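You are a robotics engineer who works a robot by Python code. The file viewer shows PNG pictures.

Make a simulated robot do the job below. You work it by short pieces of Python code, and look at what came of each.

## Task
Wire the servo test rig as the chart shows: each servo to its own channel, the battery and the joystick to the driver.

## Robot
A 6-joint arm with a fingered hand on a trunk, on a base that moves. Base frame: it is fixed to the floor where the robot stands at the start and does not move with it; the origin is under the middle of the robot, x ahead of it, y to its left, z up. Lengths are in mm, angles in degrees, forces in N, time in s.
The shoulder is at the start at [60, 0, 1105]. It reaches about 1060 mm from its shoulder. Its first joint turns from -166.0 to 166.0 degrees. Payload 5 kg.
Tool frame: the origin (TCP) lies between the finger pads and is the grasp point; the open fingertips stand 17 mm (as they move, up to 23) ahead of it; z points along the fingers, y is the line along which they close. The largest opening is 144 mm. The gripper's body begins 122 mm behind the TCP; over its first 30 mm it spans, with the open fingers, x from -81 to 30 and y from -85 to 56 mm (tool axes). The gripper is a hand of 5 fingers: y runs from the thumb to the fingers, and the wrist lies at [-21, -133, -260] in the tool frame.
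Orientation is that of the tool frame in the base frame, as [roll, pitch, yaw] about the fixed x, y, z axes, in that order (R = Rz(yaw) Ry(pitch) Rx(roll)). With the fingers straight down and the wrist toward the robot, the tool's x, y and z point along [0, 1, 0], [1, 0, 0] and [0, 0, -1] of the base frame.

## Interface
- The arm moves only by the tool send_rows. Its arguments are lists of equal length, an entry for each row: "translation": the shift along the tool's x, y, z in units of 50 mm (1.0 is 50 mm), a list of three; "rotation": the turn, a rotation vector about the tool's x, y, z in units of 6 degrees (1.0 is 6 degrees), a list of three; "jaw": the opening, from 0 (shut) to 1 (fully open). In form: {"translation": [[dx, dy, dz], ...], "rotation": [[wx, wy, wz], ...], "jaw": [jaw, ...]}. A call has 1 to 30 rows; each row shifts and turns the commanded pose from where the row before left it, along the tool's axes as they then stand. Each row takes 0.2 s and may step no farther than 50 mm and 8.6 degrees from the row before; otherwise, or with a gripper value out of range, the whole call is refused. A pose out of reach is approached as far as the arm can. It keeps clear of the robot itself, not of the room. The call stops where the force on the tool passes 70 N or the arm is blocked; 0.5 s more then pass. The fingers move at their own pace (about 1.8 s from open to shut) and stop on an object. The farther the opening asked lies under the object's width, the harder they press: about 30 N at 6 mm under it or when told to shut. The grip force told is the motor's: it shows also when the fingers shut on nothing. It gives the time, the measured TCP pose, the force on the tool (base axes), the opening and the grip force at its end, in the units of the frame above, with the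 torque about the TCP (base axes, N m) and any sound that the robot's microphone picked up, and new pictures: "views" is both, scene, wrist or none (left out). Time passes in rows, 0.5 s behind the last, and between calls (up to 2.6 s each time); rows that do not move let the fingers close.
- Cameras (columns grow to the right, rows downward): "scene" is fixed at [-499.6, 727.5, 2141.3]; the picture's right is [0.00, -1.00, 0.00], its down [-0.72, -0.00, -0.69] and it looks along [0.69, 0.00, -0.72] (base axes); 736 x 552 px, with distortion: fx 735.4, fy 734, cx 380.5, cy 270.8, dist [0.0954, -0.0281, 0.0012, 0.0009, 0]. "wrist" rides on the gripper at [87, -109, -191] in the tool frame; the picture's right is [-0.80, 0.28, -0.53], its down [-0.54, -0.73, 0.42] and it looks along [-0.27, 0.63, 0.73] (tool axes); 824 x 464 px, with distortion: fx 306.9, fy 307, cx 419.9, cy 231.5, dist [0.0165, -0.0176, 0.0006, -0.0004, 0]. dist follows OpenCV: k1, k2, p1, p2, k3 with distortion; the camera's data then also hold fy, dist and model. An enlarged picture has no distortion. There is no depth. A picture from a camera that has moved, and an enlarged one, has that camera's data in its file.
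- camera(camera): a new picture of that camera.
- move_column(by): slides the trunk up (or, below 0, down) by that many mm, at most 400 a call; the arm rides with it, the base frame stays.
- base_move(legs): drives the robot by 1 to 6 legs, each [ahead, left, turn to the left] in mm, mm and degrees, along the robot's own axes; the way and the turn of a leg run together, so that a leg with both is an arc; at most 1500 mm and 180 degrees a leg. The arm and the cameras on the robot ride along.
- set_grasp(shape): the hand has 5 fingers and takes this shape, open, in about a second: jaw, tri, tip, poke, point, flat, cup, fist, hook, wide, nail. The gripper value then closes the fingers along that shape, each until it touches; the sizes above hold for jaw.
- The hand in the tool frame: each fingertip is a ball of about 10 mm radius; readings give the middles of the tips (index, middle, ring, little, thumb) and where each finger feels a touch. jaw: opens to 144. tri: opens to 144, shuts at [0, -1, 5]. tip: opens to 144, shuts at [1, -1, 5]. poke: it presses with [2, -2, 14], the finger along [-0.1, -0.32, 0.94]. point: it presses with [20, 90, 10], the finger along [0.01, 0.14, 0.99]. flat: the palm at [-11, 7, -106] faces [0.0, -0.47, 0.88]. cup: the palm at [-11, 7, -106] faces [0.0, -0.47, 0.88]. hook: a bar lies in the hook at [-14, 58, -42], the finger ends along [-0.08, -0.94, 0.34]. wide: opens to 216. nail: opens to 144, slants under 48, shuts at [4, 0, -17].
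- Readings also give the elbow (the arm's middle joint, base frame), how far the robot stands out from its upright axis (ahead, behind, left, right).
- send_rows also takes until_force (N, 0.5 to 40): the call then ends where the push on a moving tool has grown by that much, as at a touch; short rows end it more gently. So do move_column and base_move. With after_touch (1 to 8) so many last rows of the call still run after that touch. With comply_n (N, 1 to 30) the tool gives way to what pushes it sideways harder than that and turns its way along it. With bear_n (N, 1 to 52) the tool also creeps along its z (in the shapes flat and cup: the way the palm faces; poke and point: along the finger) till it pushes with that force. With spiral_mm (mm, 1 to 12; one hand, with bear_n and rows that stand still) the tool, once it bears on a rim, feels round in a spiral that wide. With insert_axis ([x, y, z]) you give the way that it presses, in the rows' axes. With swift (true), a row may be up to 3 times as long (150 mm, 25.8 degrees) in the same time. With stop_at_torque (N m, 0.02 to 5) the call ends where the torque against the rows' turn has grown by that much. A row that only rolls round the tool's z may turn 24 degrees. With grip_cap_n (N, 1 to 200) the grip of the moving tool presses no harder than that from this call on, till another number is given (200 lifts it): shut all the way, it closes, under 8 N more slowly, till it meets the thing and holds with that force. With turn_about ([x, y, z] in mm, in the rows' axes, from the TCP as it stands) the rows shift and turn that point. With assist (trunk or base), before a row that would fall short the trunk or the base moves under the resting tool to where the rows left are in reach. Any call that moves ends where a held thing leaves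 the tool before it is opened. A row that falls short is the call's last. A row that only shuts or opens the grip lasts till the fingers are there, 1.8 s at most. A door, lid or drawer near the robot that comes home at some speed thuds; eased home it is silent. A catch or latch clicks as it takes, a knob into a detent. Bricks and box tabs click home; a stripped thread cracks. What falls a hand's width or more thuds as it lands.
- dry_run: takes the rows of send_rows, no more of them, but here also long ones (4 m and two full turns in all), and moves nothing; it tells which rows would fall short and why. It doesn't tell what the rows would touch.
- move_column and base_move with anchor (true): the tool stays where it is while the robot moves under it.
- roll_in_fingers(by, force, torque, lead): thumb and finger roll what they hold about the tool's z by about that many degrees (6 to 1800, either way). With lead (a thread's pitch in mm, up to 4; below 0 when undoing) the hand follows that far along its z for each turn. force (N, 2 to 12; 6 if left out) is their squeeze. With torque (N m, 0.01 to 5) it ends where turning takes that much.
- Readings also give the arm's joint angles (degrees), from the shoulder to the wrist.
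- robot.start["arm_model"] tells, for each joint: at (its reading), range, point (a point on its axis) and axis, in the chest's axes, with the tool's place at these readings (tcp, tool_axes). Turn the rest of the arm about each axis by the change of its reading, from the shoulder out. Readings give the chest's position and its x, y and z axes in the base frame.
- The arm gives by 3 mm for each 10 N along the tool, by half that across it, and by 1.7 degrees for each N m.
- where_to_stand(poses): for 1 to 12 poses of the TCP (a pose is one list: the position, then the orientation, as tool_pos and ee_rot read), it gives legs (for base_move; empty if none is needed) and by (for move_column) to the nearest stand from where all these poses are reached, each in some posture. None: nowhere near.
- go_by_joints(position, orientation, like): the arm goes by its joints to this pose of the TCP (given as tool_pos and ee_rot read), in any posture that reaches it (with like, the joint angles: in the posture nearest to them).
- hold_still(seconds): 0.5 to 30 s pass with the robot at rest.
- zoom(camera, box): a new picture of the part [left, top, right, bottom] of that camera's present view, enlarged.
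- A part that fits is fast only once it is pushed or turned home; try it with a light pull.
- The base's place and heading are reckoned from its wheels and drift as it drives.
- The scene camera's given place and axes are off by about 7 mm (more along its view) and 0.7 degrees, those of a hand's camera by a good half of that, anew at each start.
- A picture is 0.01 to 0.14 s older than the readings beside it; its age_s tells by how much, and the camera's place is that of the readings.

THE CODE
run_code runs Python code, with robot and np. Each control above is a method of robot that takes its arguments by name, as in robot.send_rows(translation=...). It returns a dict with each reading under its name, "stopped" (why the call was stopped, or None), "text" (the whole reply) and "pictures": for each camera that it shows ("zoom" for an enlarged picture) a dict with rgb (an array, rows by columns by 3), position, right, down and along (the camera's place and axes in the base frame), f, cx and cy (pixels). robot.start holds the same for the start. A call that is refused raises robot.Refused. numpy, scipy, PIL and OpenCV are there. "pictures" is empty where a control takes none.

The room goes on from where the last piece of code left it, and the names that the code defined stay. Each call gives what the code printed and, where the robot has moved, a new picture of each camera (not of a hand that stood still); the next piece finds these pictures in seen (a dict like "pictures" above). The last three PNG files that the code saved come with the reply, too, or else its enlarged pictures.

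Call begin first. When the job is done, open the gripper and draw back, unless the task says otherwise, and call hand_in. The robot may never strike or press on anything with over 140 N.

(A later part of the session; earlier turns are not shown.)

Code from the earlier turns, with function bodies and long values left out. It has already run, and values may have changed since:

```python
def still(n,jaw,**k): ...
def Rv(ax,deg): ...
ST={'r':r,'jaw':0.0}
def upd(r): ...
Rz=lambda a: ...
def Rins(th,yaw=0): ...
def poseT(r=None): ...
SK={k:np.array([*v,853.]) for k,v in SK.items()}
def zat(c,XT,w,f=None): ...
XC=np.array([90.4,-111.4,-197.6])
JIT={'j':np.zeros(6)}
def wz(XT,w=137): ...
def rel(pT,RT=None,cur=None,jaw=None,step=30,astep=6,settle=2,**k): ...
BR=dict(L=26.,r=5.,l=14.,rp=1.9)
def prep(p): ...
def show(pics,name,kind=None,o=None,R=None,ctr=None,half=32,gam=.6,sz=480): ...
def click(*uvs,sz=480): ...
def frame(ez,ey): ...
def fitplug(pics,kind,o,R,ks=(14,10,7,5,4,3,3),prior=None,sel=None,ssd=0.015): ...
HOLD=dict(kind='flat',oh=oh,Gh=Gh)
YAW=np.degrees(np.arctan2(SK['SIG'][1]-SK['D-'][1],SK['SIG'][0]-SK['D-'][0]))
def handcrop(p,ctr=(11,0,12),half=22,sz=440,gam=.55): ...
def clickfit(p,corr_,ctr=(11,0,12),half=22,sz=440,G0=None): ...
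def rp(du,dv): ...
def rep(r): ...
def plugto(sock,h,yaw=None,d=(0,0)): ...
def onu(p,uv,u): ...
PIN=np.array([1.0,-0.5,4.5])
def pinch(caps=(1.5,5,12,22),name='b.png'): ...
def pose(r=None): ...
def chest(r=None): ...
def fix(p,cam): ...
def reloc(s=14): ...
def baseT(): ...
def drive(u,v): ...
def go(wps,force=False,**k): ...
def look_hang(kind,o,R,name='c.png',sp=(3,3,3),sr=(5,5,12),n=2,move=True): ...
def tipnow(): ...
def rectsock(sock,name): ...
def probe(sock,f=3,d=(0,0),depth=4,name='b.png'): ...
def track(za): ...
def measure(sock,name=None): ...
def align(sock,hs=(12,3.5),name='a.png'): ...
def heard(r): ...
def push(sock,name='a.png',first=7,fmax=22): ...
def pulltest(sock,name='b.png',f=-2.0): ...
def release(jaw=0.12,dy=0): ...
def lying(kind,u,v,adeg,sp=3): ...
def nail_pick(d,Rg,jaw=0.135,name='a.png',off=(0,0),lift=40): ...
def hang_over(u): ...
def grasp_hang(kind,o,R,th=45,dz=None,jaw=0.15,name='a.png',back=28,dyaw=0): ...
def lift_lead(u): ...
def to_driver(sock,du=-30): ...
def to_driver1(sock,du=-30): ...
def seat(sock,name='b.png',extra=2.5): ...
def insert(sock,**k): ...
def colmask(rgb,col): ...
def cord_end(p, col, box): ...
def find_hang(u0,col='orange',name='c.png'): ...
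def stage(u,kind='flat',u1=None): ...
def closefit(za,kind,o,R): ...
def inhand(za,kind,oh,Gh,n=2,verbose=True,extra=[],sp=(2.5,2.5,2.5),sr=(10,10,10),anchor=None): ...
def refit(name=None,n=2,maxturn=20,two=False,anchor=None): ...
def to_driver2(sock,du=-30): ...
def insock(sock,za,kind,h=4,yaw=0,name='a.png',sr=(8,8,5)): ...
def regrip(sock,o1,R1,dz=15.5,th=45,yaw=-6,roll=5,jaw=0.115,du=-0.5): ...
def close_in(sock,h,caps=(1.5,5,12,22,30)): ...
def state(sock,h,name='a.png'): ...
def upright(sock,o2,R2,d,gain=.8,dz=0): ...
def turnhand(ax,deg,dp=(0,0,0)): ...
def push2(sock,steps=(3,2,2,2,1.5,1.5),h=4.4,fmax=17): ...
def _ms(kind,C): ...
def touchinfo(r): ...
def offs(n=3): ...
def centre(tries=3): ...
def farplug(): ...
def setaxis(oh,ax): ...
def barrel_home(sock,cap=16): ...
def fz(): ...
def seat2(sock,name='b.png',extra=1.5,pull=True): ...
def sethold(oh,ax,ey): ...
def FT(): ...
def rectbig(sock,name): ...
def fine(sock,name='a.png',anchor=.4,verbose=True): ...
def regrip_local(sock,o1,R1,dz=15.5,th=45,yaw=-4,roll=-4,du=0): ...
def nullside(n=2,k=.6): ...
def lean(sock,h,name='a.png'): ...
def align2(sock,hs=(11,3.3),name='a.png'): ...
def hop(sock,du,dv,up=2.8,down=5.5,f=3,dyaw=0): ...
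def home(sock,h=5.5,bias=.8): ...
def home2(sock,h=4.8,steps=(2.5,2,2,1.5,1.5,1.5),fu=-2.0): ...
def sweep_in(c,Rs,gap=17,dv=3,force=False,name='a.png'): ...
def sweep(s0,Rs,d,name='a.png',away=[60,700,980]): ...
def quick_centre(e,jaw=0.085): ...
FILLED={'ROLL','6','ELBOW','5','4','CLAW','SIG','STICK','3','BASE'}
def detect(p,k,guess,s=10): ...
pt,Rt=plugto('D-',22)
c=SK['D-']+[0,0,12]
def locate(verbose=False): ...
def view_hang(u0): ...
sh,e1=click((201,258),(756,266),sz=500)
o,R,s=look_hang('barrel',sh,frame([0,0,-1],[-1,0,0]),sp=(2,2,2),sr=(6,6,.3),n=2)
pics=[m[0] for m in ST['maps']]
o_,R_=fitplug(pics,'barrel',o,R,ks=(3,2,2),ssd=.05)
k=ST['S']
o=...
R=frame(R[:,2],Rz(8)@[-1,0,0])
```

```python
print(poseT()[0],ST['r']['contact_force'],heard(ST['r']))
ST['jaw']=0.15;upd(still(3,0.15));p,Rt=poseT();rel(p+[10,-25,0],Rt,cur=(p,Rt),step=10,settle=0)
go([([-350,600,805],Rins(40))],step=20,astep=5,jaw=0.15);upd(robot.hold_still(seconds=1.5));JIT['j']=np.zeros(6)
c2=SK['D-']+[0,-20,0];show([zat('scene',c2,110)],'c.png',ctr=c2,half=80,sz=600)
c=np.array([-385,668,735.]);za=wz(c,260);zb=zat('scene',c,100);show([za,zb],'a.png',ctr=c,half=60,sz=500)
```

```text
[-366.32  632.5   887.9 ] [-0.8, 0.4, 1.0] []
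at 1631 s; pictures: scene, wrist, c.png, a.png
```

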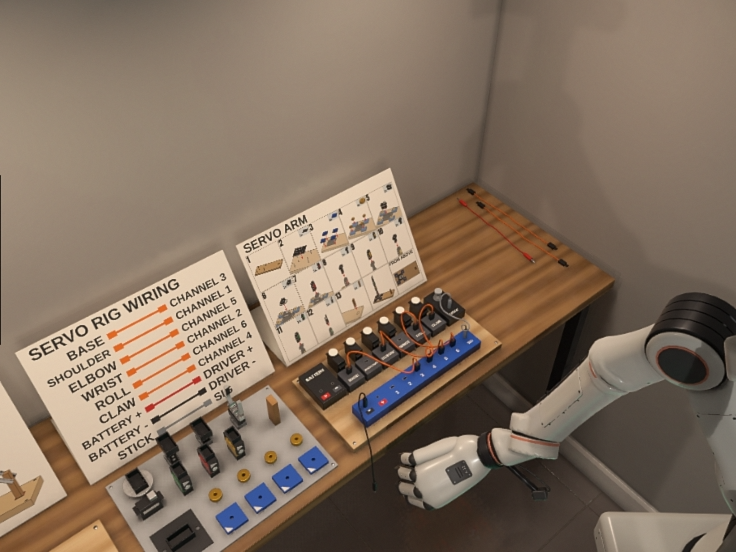

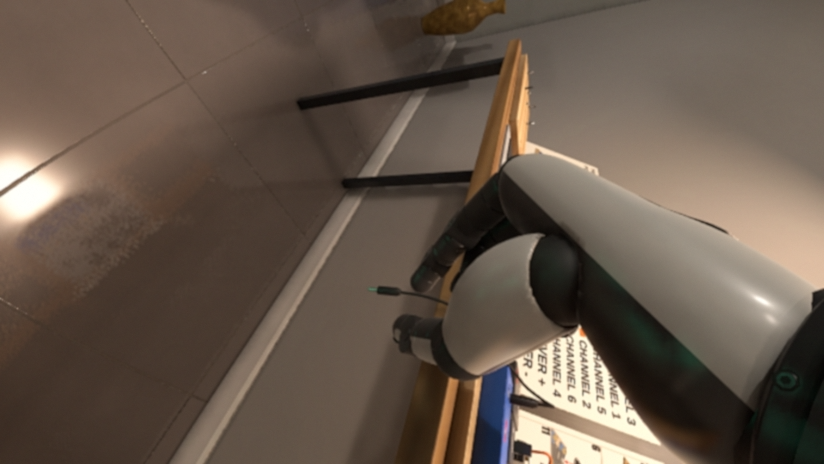

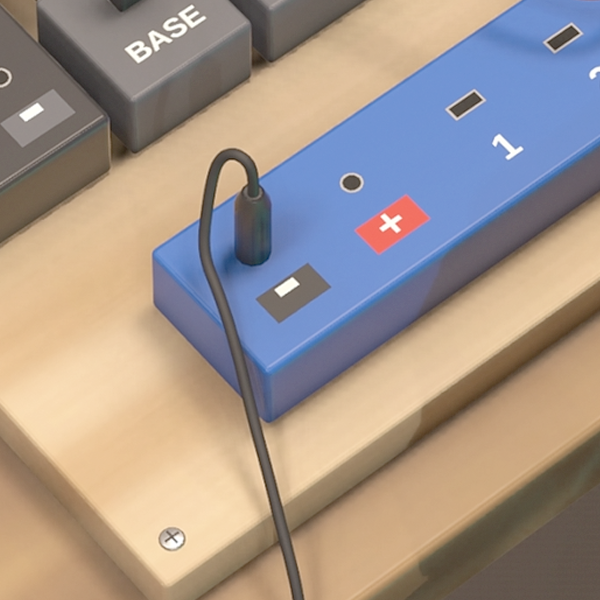

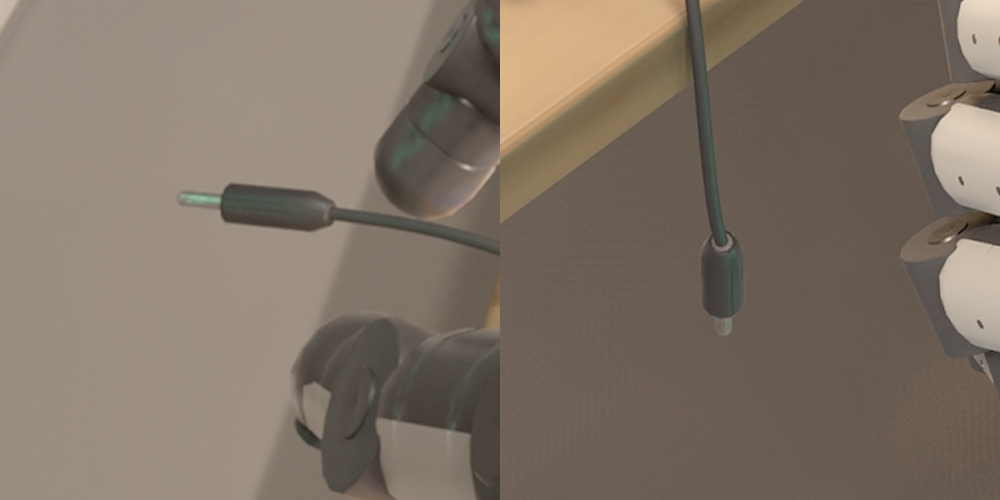

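```python
sh,e1=click((224,203),(722,305),sz=500);print(sh,e1)
o,R,s=look_hang('barrel',sh,frame([0,0,-1],[-1,0,0]),sp=(2,2,2),sr=(6,6,.3),n=2)
R=frame(R[:,2],Rz(6)@[-1,0,0])
grasp_hang('barrel',o,R,th=46,dz=14.5)
ST['jaw']=0;upd(still(3,0,grip_cap_n=1.5));e=offs();print('offset',e)
if abs(e)>1.6: quick_centre(e);e=offs();print('offset',e)
if abs(e)<2.3:
    pinch(caps=(5,9));touchinfo(ST['r']);u=o[0]
    for wp in [([u,645,755],Rins(45,4)),([u,640,800],Rins(44)),([u,640,835],Rins(42)),([u,645,865],Rins(40))]:
        go([wp],step=10,astep=3,settle=2);touchinfo(ST['r']);print('   ',FT())
    p,Rt=poseT();show([zat('scene',p+[0,30,0],100),wz(p+Rt@HOLD['oh'],200)],'a.png',ctr=p+[0,20,0],half=70,sz=550)
```

```text
[-395.27  665.57  724.8 ] [0.03, 0.03]
hang [-396.64  664.1   725.7 ] score 0.82 each [1.0, 0.65] axis [-0.   -0.01 -1.  ] yaw -7.6
pinch point in plug frame [  0.71  -2.22 -13.94] score 0.99 scale 1.001
offset -1.2689321876000086
5 5.8 4.8 [[1.1, 2.2, 5.8], None, None, None, [1.5, -8.1, 3.9]]
9 2.7 9.1 [[0.1, 2.2, 5.4], None, None, None, [1.2, -8.0, 5.3]]
score 0.97 scale 1.001 shoulder [10.82 -3.89 16.54] axis [ 0.7  -0.1   0.71] theta 44.9 ey [0.07 1.   0.07] pinch in plug [  1.11   0.97 -15.45]
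w 2.7 F 9.1 idx [2.7 8.7 5.9] th [  1.  -16.    3.4] contact-tip (plug axes) [-1.49 -6.68 -1.56] [-1.2   8.11  0.72]
w 2.7 F 9.1 idx [2.7 8.7 5.9] th [  1.  -16.    3.4] contact-tip (plug axes) [-1.35 -7.04 -0.11] [-0.92  8.02  0.87]
    [-0.16  0.06  0.34]
w 2.7 F 8.8 idx [2.7 8.7 5.9] th [  1.  -16.    3.4] contact-tip (plug axes) [-0.85 -6.95 -0.19] [-0.99  7.93 -0.04]
    [ 0.36 -0.04  0.09]
w 2.7 F 9.2 idx [2.7 8.7 5.9] th [  1.  -16.    3.4] contact-tip (plug axes) [-1.42 -6.65 -0.21] [-1.41  8.07  0.37]
    [ 0.05 -0.34  0.08]
w 2.7 F 9.1 idx [2.7 8.7 5.9] th [  1.  -16.    3.4] contact-tip (plug axes) [-1.13 -6.37 -0.38] [-0.42  7.81  0.82]
    [ 0.26 -0.11  0.21]
at 1647 s; pictures: scene, wrist, c.png, b.png, a.png
```

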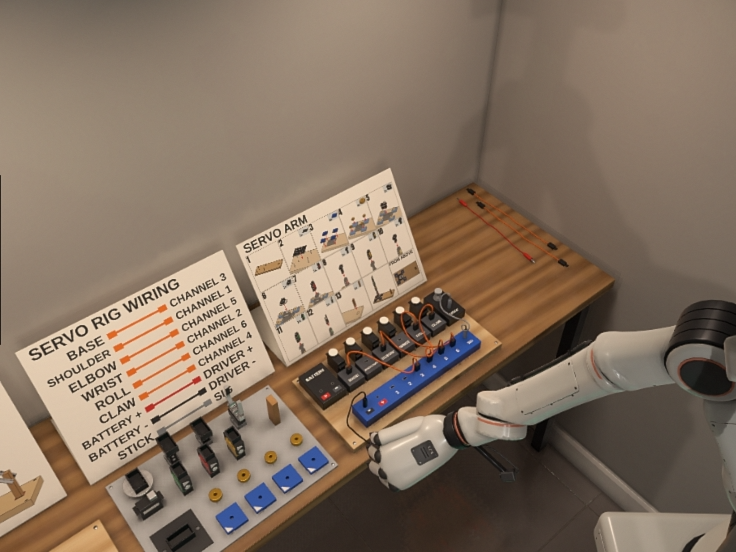

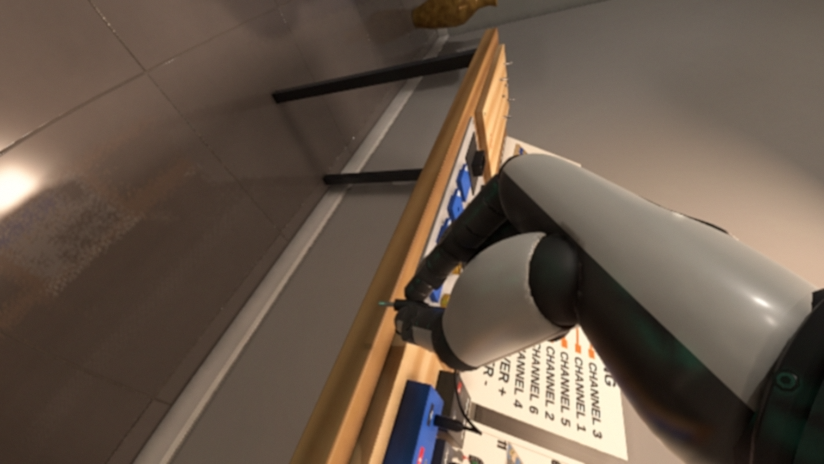

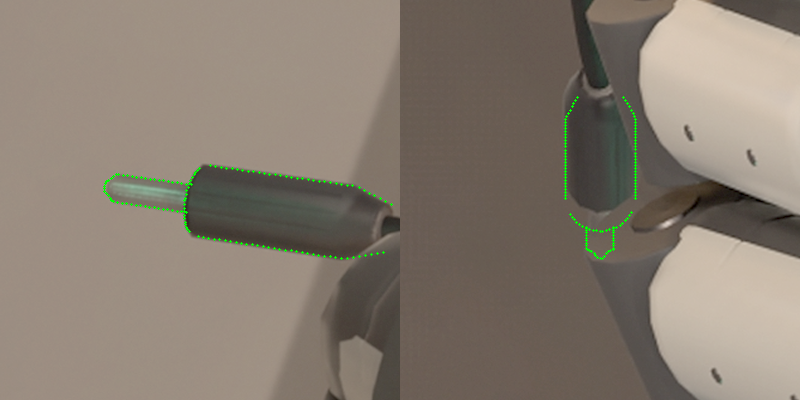

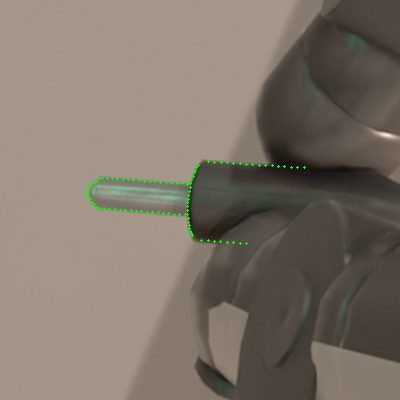

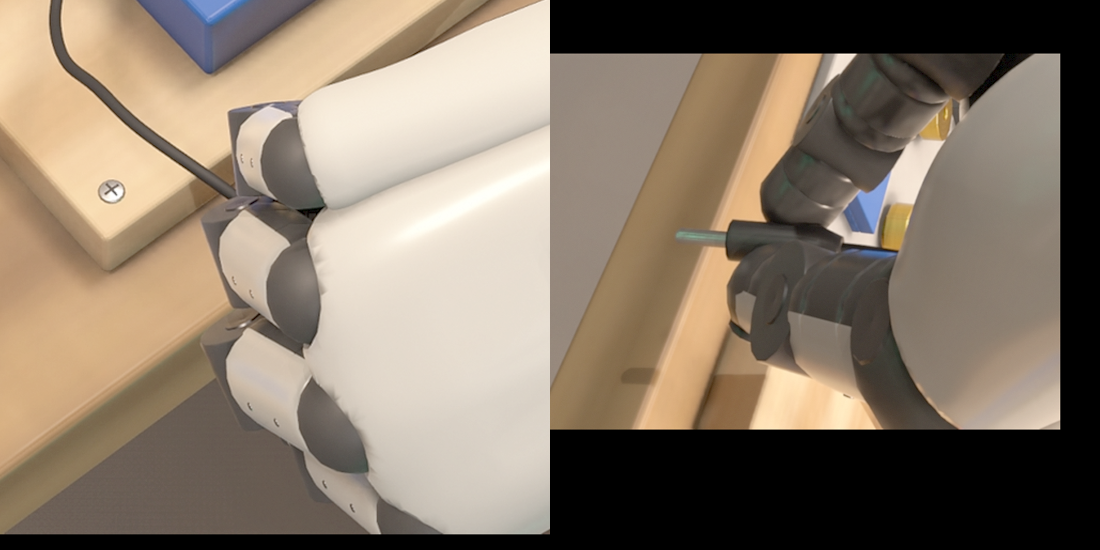

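```python
HOLD['yaw']=-3
for wp in [([-395,660,910],Rins(40)),([-392,700,980],Rins(40)),([-395,770,1020],Rins(40))]:
    go([wp],step=10,astep=3,settle=2);touchinfo(ST['r'])
refit('b.png',anchor=1.5)
pt,Rt=plugto('B-',22);print(pt,pt+Rt@XC)
go([([-395,820,980],Rins(44)),(pt+[-10,-8,14],Rt),(pt,Rt)],step=10,astep=3,settle=0,until_force=4);upd(still(2,0));touchinfo(ST['r'])
measure('B-','c.png')
c=SK['B-']+[0,-25,15];show([zat('scene',c,110),wz(c,300)],'a.png',ctr=c,half=80,sz=550)
```

```text
w 2.7 F 9.6 idx [2.7 8.7 5.9] th [  1.  -16.    3.4] contact-tip (plug axes) [-1.77 -7.38 -0.5 ] [-1.41  7.83  0.96]
w 3.2 F 8.8 idx [2.7 8.7 5.9] th [  1.  -16.    3.4] contact-tip (plug axes) [-1.27 -7.15 -0.17] [-1.41  8.    0.66]
w 3.3 F 9.2 idx [2.7 8.7 5.9] th [  1.  -16.    3.4] contact-tip (plug axes) [-1.56 -6.66 -0.35] [-1.13  7.67  0.41]
score 0.99 scale 1.001 shoulder [10.95 -3.81 16.32] axis [ 0.71 -0.1   0.7 ] theta 45.4 ey [0.07 0.99 0.07] pinch in plug [  1.01   0.7  -15.15]
  turned 0.6 since last sockets 10
[-361.99  846.54  921.51] [-253.85  636.77  984.2 ]
w 3.7 F 9.2 idx [2.6 7.6 5.6] th [ -1.1 -17.3   4. ] contact-tip (plug axes) [-0.69 -7.17 -1.26] [-0.65  9.89  0.34]
  track score 0.97 shift [-0.74 -0.83  0.13] turn 0.5
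  n 11 tip-socket [-0.22 -1.42 22.93] axis [ 0.01 -0.   -1.  ] twist -2.4
at 1661 s; pictures: scene, wrist, b.png, c.png, a.png
```

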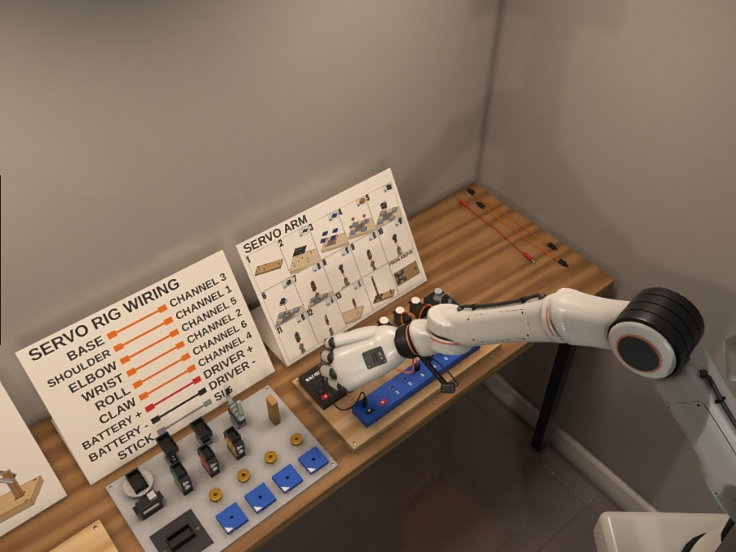

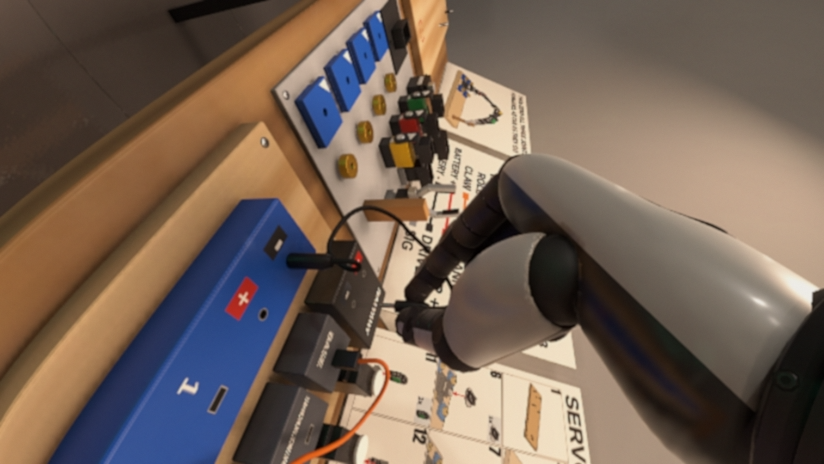

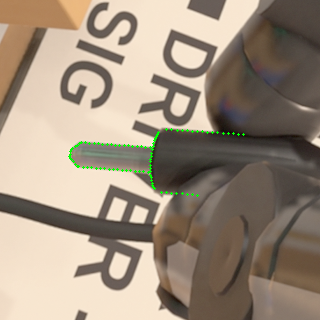

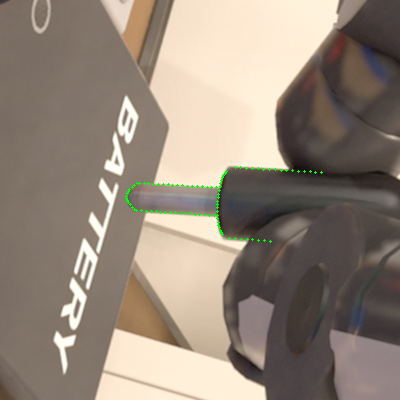

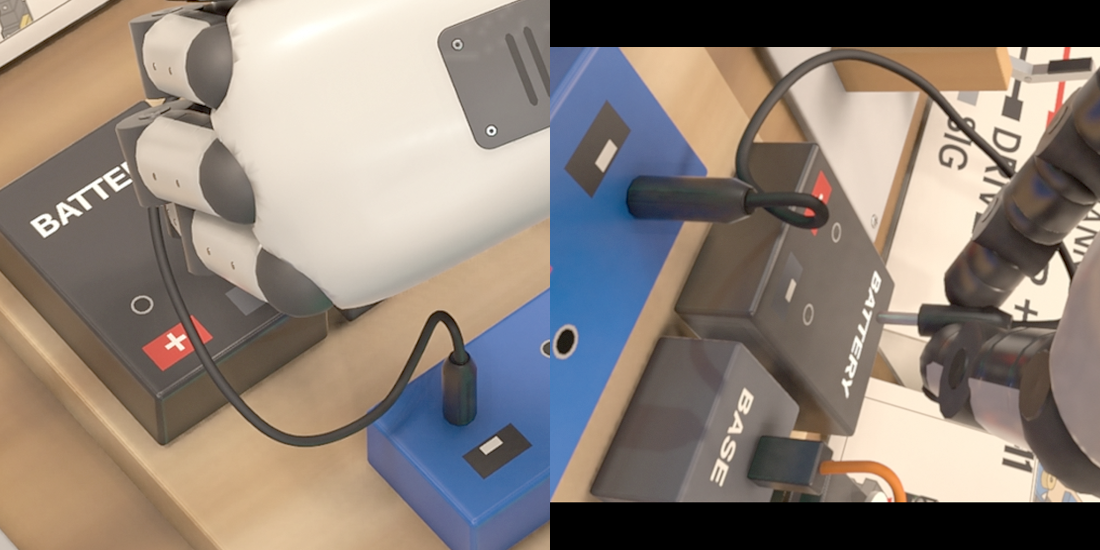

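```python
align('B-',hs=(10,3.5),name='c.png');probe('B-',f=2.5,depth=5,name='a.png')
if tipnow()[2]-SK['B-'][2]<-3: ok=barrel_home('B-');print(ok)
```

```text
track score 0.97 shift [ 0.   -0.06  0.01] turn 0.2
  n 10 tip-socket [-0.2   0.9  10.58] axis [ 0.  0. -1.] twist -2.8
  track score 0.98 shift [ 0.   -0.06  0.02] turn 0.1
  n 10 tip-socket [0.4  0.3  3.46] axis [-0.   -0.01 -1.  ] twist -2.9
STOP stopped in row 10: the force on the tool changed by as much as was asked; the commanded pose now lies on the row's line, as far along as the tool got
{'contact_force': [-0.3, 0.5, 0.4], 'touch': [[0.6, 1.0, 5.2], None, None, None, [0.7, -9.0, 5.0]], 'width': 3.7, 'gripper_force': 8.7} [] stopped in row 10: the force on the tool changed by as much as was asked; the commanded pose now lies on the row's line, as far along as the tool got
tip by hand pose [-0.76 -0.08 -1.79] 9
at 1666 s; pictures: scene, wrist, c.png, a.png
```

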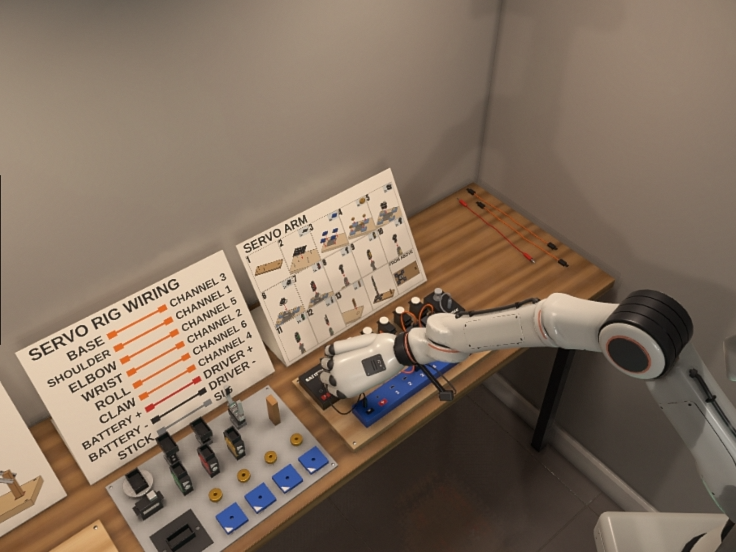

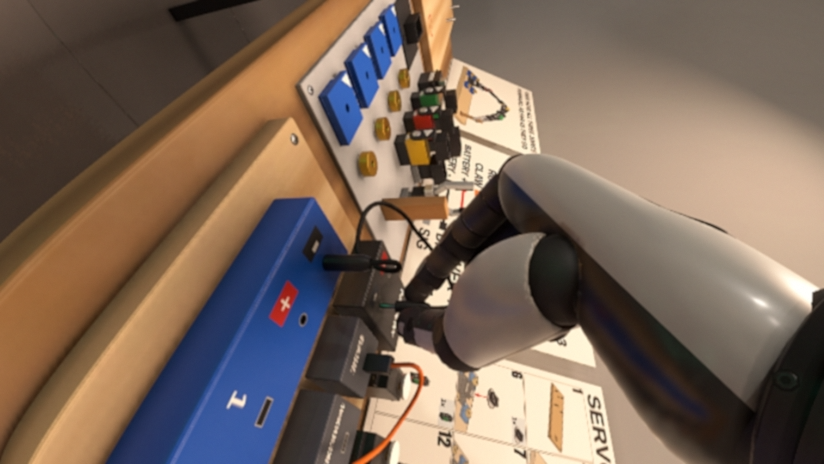

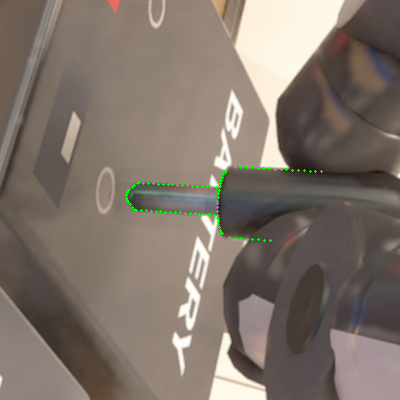

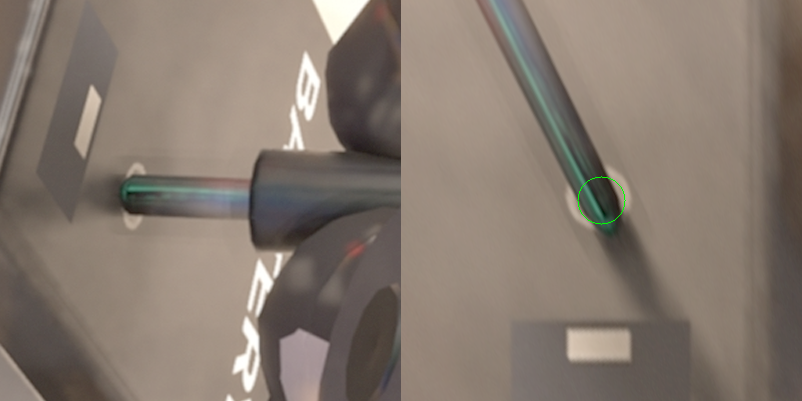

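```python
hop('B-',-1.0,2.6,up=3.2,down=7,f=2.5);touchinfo(ST['r'])
```

```text
{'contact_force': [-1.1, -0.2, 2.1], 'touch': [[1.1, 1.0, 5.3], None, None, None, [0.3, -8.2, 5.4]], 'width': 3.7, 'gripper_force': 9.0} [] None
tip by hand pose [-0.97  2.18 -5.38]
w 3.7 F 9.0 idx [2.6 7.6 5.6] th [ -1.1 -17.3   4. ] contact-tip (plug axes) [-0.82 -6.7  -0.53] [-0.04  9.26  0.95]
at 1671 s; pictures: scene, wrist, c.png, b.png
```

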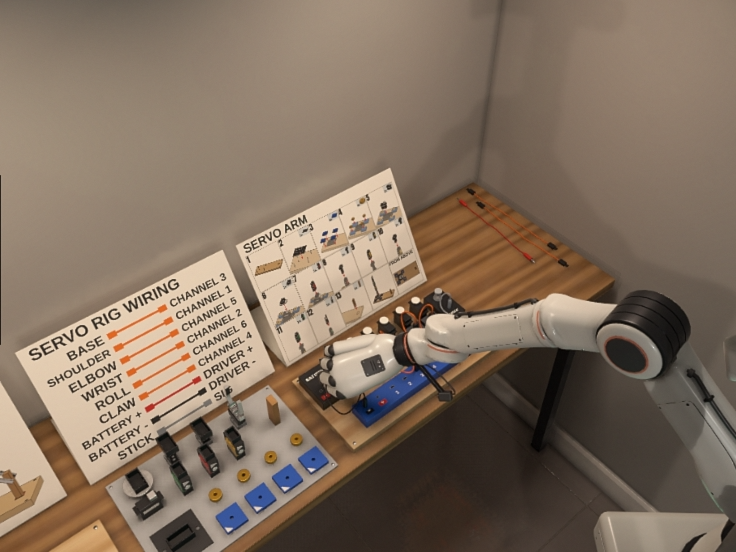

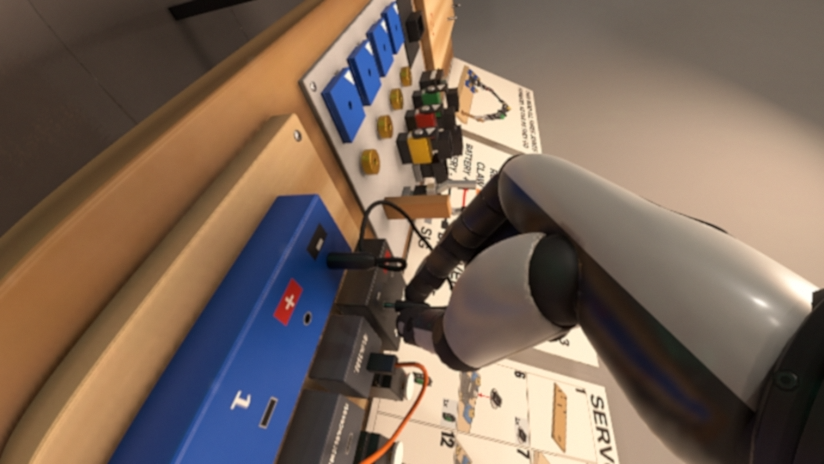

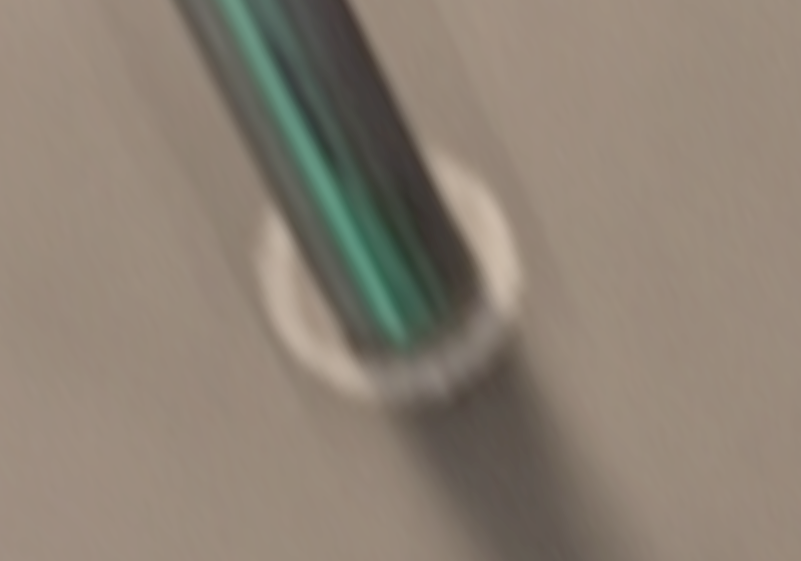

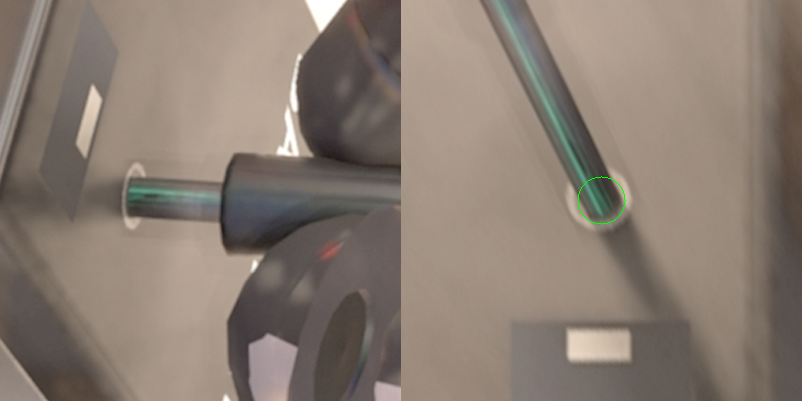

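```python
ok=barrel_home('B-');print(ok)
if ok:
    seat2('B-');release(jaw=0.115,dy=-1.5);FILLED.add('B-')
    upd(robot.hold_still(seconds=.5));locate();c=SK['B-']+[0,-25,15];zw=wz(c,260)
    go([([-330,720,1010],Rins(35)),([-20,660,1020],Rins(20))],step=18,astep=4,settle=0)
    show([zat('scene',c,100),zw],'a.png',ctr=c,half=80,sz=600)
```

```text
{'contact_force': [-0.8, -1.0, 6.6], 'touch': [[1.0, 0.9, 6.2], None, None, None, [-0.9, -8.5, 4.7]], 'width': 3.7, 'gripper_force': 8.9} [] None
w 2.1 F 16.4 idx [2.6 7.6 5.6] th [ -2.9 -15.7   4.2] contact-tip (plug axes) [-1.39 -6.63  0.17] [-0.1   7.15  0.97]
push 3 [-2.5, -0.7, 10.8] [] [[2.4, 2.0, 6.2], None, None, None, [0.0, -7.8, 4.5]]
push 5 [-2.6, -2.3, 12.4] [] [[1.6, 1.6, 5.9], None, None, None, [-0.9, -8.4, 4.0]]
push 7 [-1.7, -3.0, 12.5] [] [[1.6, 1.9, 5.6], None, None, None, [-0.3, -8.2, 4.2]]
push 8.5 [-2.3, -2.7, 14.3] [] [[2.3, 1.9, 6.3], None, None, None, [-1.3, -8.3, 4.5]]
tip by hand pose [ -1.2    1.87 -12.98]
w 1.4 F 16.5 idx [2.9 8.1 6.1] th [ -2.9 -16.3   3.2] contact-tip (plug axes) [-0.55 -6.19  0.41] [0.18 8.18 1.14]
False
at 1677 s; pictures: scene, wrist, b.png
```

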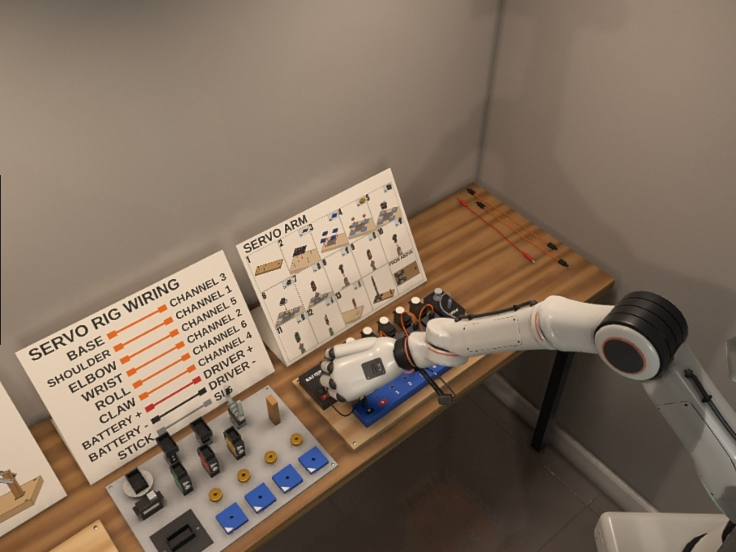

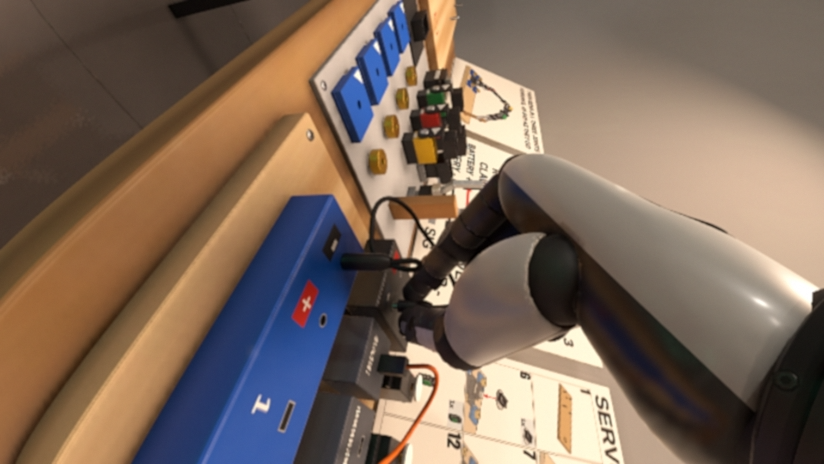

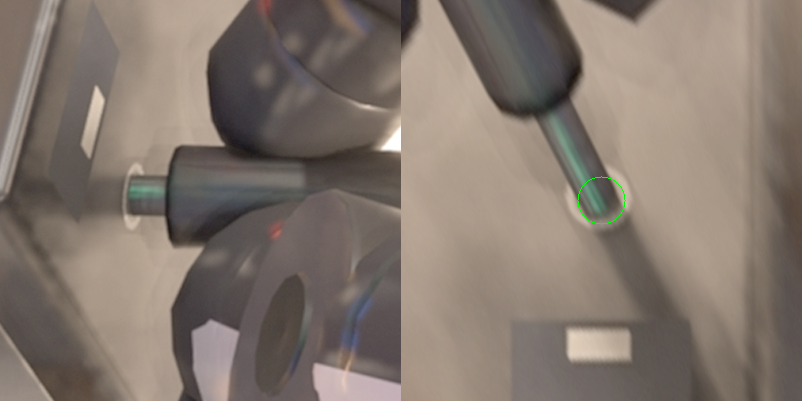

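```python
p,R=ST['cur'];r=rel(p+[0,-1,3.5],R,step=1,settle=3);print(FT());nullside(3,k=.8)
for dd in (2.5,2,2,1.5,1.5):
    p,R=ST['cur'];F=FT();r=rel(p+[float(np.clip(F[0]*.3,-.6,.6)),float(np.clip(F[1]*.45,-.8,.8)),-dd],R,step=.7,settle=2,until_force=10);hd=heard(r);print(FT(),hd,r['fingertips'][4])
    if not ST.get('cur'): ST['cur']=poseT()
    if hd or FT()[2]>14: break
c=ST['cur'];locate();rectsock('B-','b.png');ST['cur']=c
```

```text
[ 0.74 -2.66 10.99]
null [-1.39  1.21  9.21]
null [ 0.26 -0.37 10.51]
[ 0.29  0.13 11.57] [] [-3.3, -16.5, 3.3]
[ 1.19 -1.36 13.2 ] [] [-3.8, -15.5, 4.0]
[ 0.27 -0.41 13.22] [] [-3.8, -15.5, 4.0]
[ 0.42 -0.36 15.94] [] [-3.8, -15.5, 4.0]
at 1686 s; pictures: scene, wrist, b.png
```

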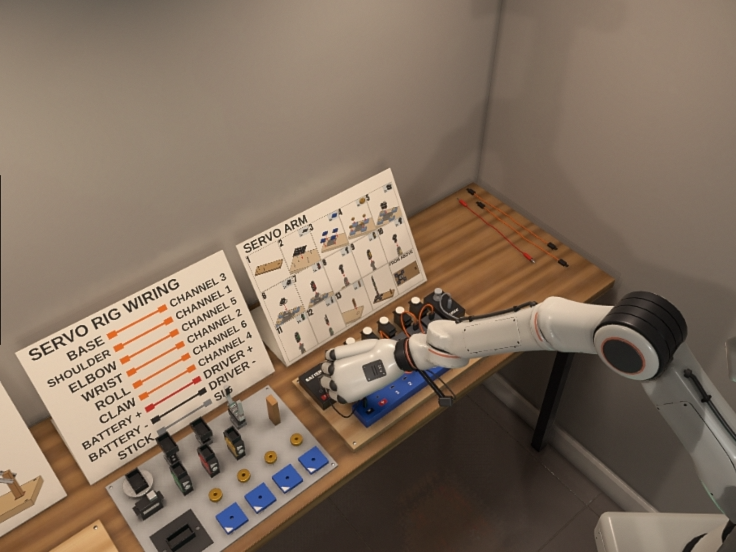

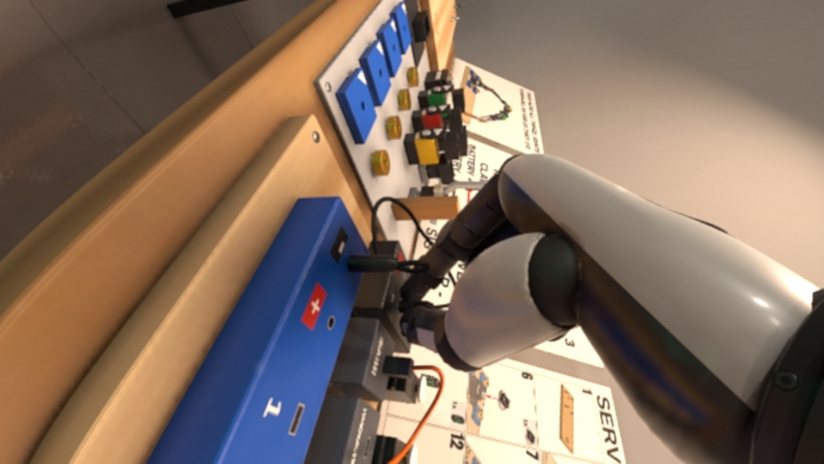

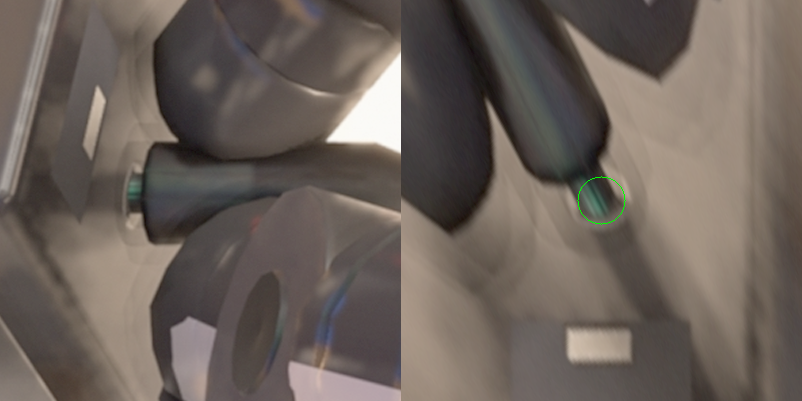

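```python
p,R=ST['cur'];r=rel(p+[0,0,7],R,step=1.2,settle=2);print(FT())
p,R=ST['cur'];r=rel(p,R,jaw=0.115,settle=4);rep(r);locate()
def regrip_round(sock,h,dz=18,th=45,yaw=0,roll=-4):
    Rg=Rz(YAW+yaw)@Rv([0,1,0],-roll)@Rins(th);t=SK[sock]+[0,0,h+dz]-Rg@PIN
    for i in range(2):
        r=rel(t,Rg,step=1.5,astep=2,settle=3,until_force=3);p,R=locate();print('left over',t-p,r['stopped'],r.get('touch'))
        if np.linalg.norm(t-p)<.7 or r['stopped']: break
    HOLD['Gh']=R.T@Rz(yaw)@frame([0,0,-1],[-1,0,0])
    ST['jaw']=0;c=ST['cur'];upd(still(3,0,grip_cap_n=1.5));e=offs();print('offset',e,FT());return e
e=regrip_round('B-',2,yaw=-3);rectsock('B-','b.png')
```

```text
[-2.2  -0.24  6.73]
{'contact_force': [-0.1, -1.3, -0.3], 'touch': None, 'width': 17.2, 'gripper_force': 0.1} [] None
left over [-1.35 -0.25  3.64] None None
left over [-0.12  0.58  0.01] None None
offset -1.1362769786135178 [-1.11 -0.24  0.23]
at 1696 s; pictures: scene, wrist, b.png
```

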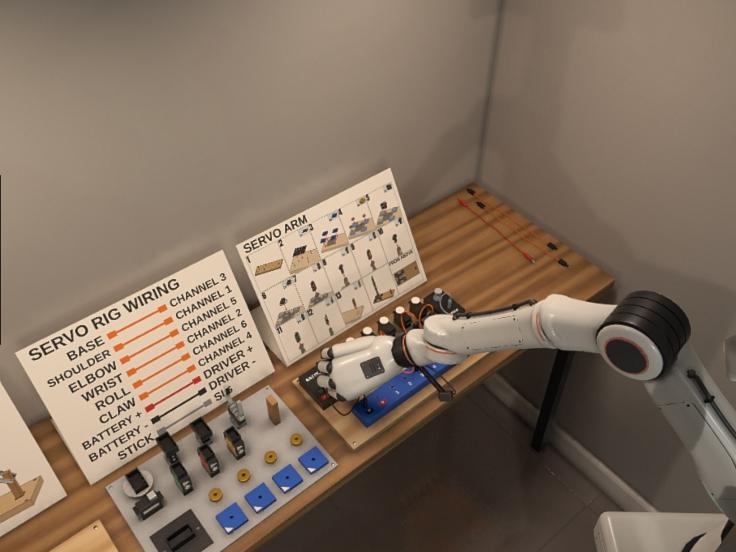

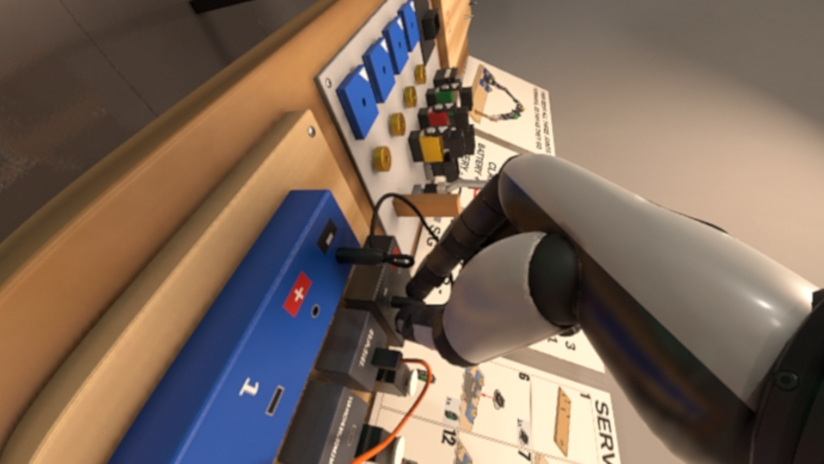

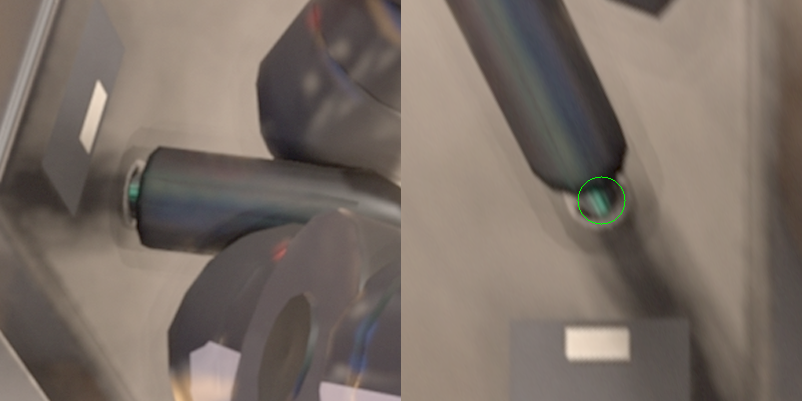

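```python
import inspect
print(poseT())
```

```text
(array([-360.69,  847.  ,  888.7 ]), array([[-0.09, -1.  , -0.01],
       [-0.7 ,  0.05,  0.71],
       [-0.71,  0.07, -0.7 ]]))
at 1696 s; pictures: none, as the robot has not moved
```

```python
ST['jaw']=0
c=ST['cur']
for cap in (5,12,22):
    r=upd(still(3,0,grip_cap_n=cap));touchinfo(r);print(FT())
nullside()
c=ST['cur'];locate();rectsock('B-','b.png');ST['cur']=c
show([wz(SK['B-']+[0,0,10],200),zat('scene',SK['B-']+[0,0,10],90)],'a.png',ctr=SK['B-']+[0,0,10],half=45,sz=500)
```

```text
w 1.4 F 5.3 idx [ 2.2 11.3  7.4] th [ -0.2 -15.1   5. ] contact-tip (plug axes) [-0.23 -7.26 -0.56] [-0.12  9.78  0.88]
[-1.39 -0.14  1.19]
w 0.0 F 11.9 idx [ 2.2 11.3  7.4] th [ -0.2 -15.1   5. ] contact-tip (plug axes) [ 0.13 -7.46 -0.62] [-1.61  8.91 -0.26]
[-1.42  0.17  1.02]
w 0.0 F 22.2 idx [1.5 9.7 5.6] th [  0.2 -13.7   3.8] contact-tip (plug axes) [-1.15 -6.71  1.45] [-0.55  7.94  0.3 ]
[-1.89 -0.47  0.25]
null [-0.77 -1.02 -0.06]
null [-0.29 -0.36 -0.02]
at 1700 s; pictures: scene, wrist, b.png, a.png
```

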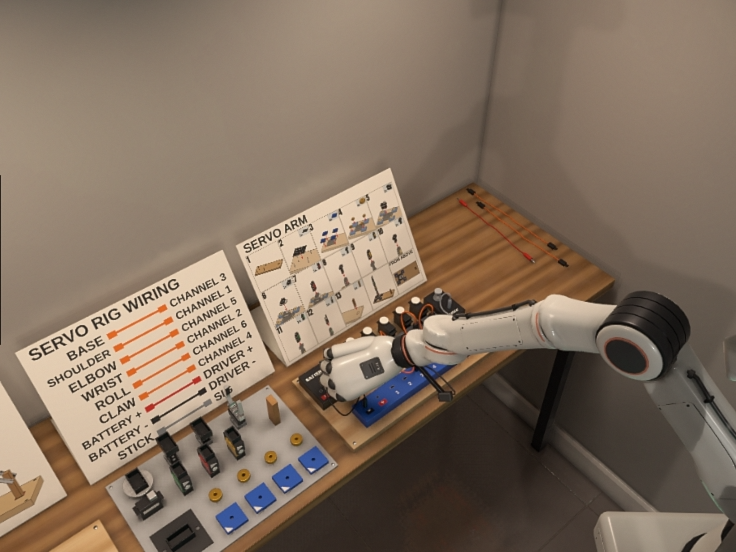

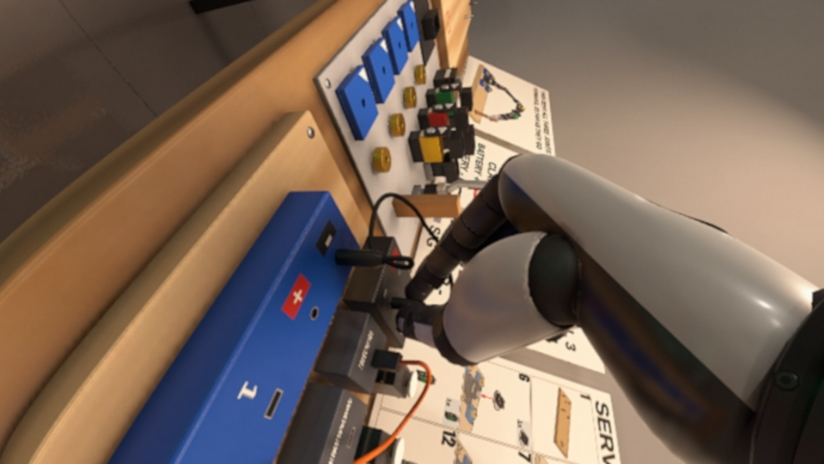

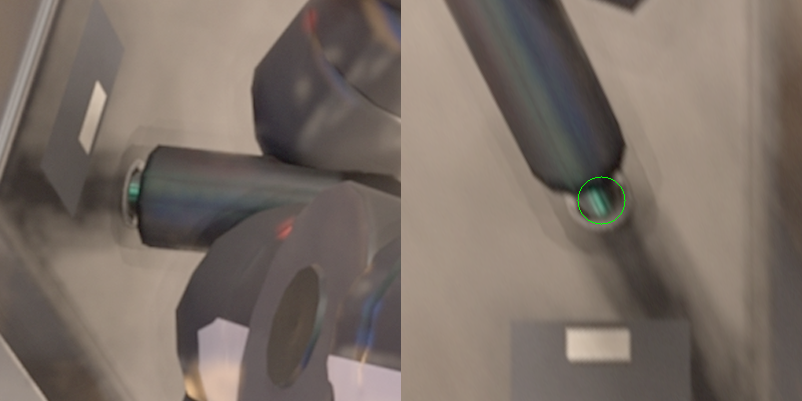

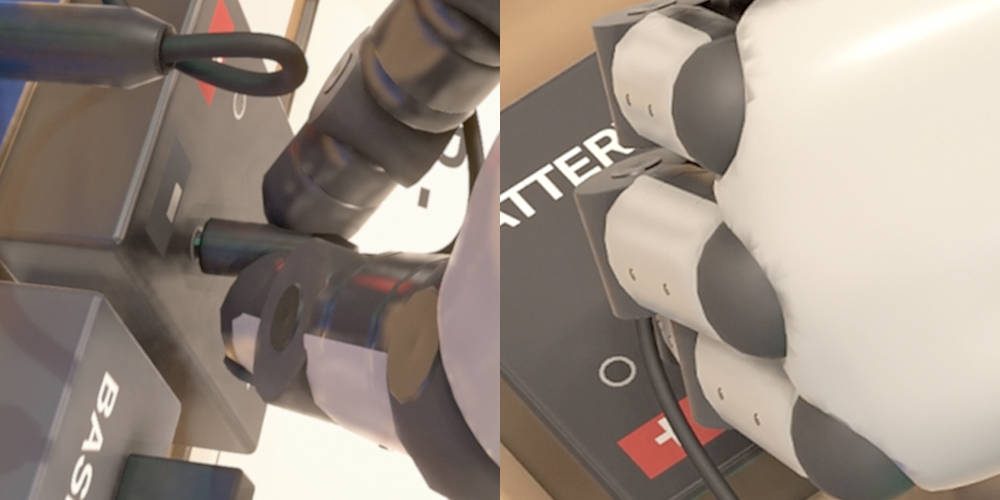

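```python
def home3(sock,steps=(2.5,2,1.5,1.5,1.2,1.2),fmax=19,fu=0.0):
    hd=[]
    for dd in steps:
        p,R=ST['cur'];F=FT();du=float(np.clip((F[0]-fu)*.3,-.7,.7));dv=float(np.clip(F[1]*.4,-.8,.8))
        r=rel(p+[du,dv,-dd],R,step=.7,settle=2,until_force=10);hd=heard(r)
        if not ST.get('cur'): ST['cur']=poseT()
        print(dd,FT(),'idx',r['fingertips'][0],'th',r['fingertips'][4],hd)
        if hd or FT()[2]>fmax or r['fingertips'][4][0]<-5: break
    c=ST['cur'];locate();rectsock(sock,'b.png');ST['cur']=c
    return bool(hd)
print(home3('B-'))
```

```text
2.5 [ 0.22 -0.36  3.96] idx [1.5, 9.7, 5.6] th [-0.5, -14.0, 4.0] []
2 [ 0.57 -0.44  6.2 ] idx [1.5, 9.7, 5.6] th [-0.5, -14.0, 4.0] []
1.5 [ 0.06 -1.52  7.64] idx [1.5, 9.7, 5.6] th [-0.5, -14.0, 4.0] []
1.5 [ 0.42 -0.39  8.47] idx [1.5, 9.7, 5.6] th [-1.9, -13.8, 4.4] ['heard: snap']
True
at 1705 s; pictures: scene, wrist, b.png
```

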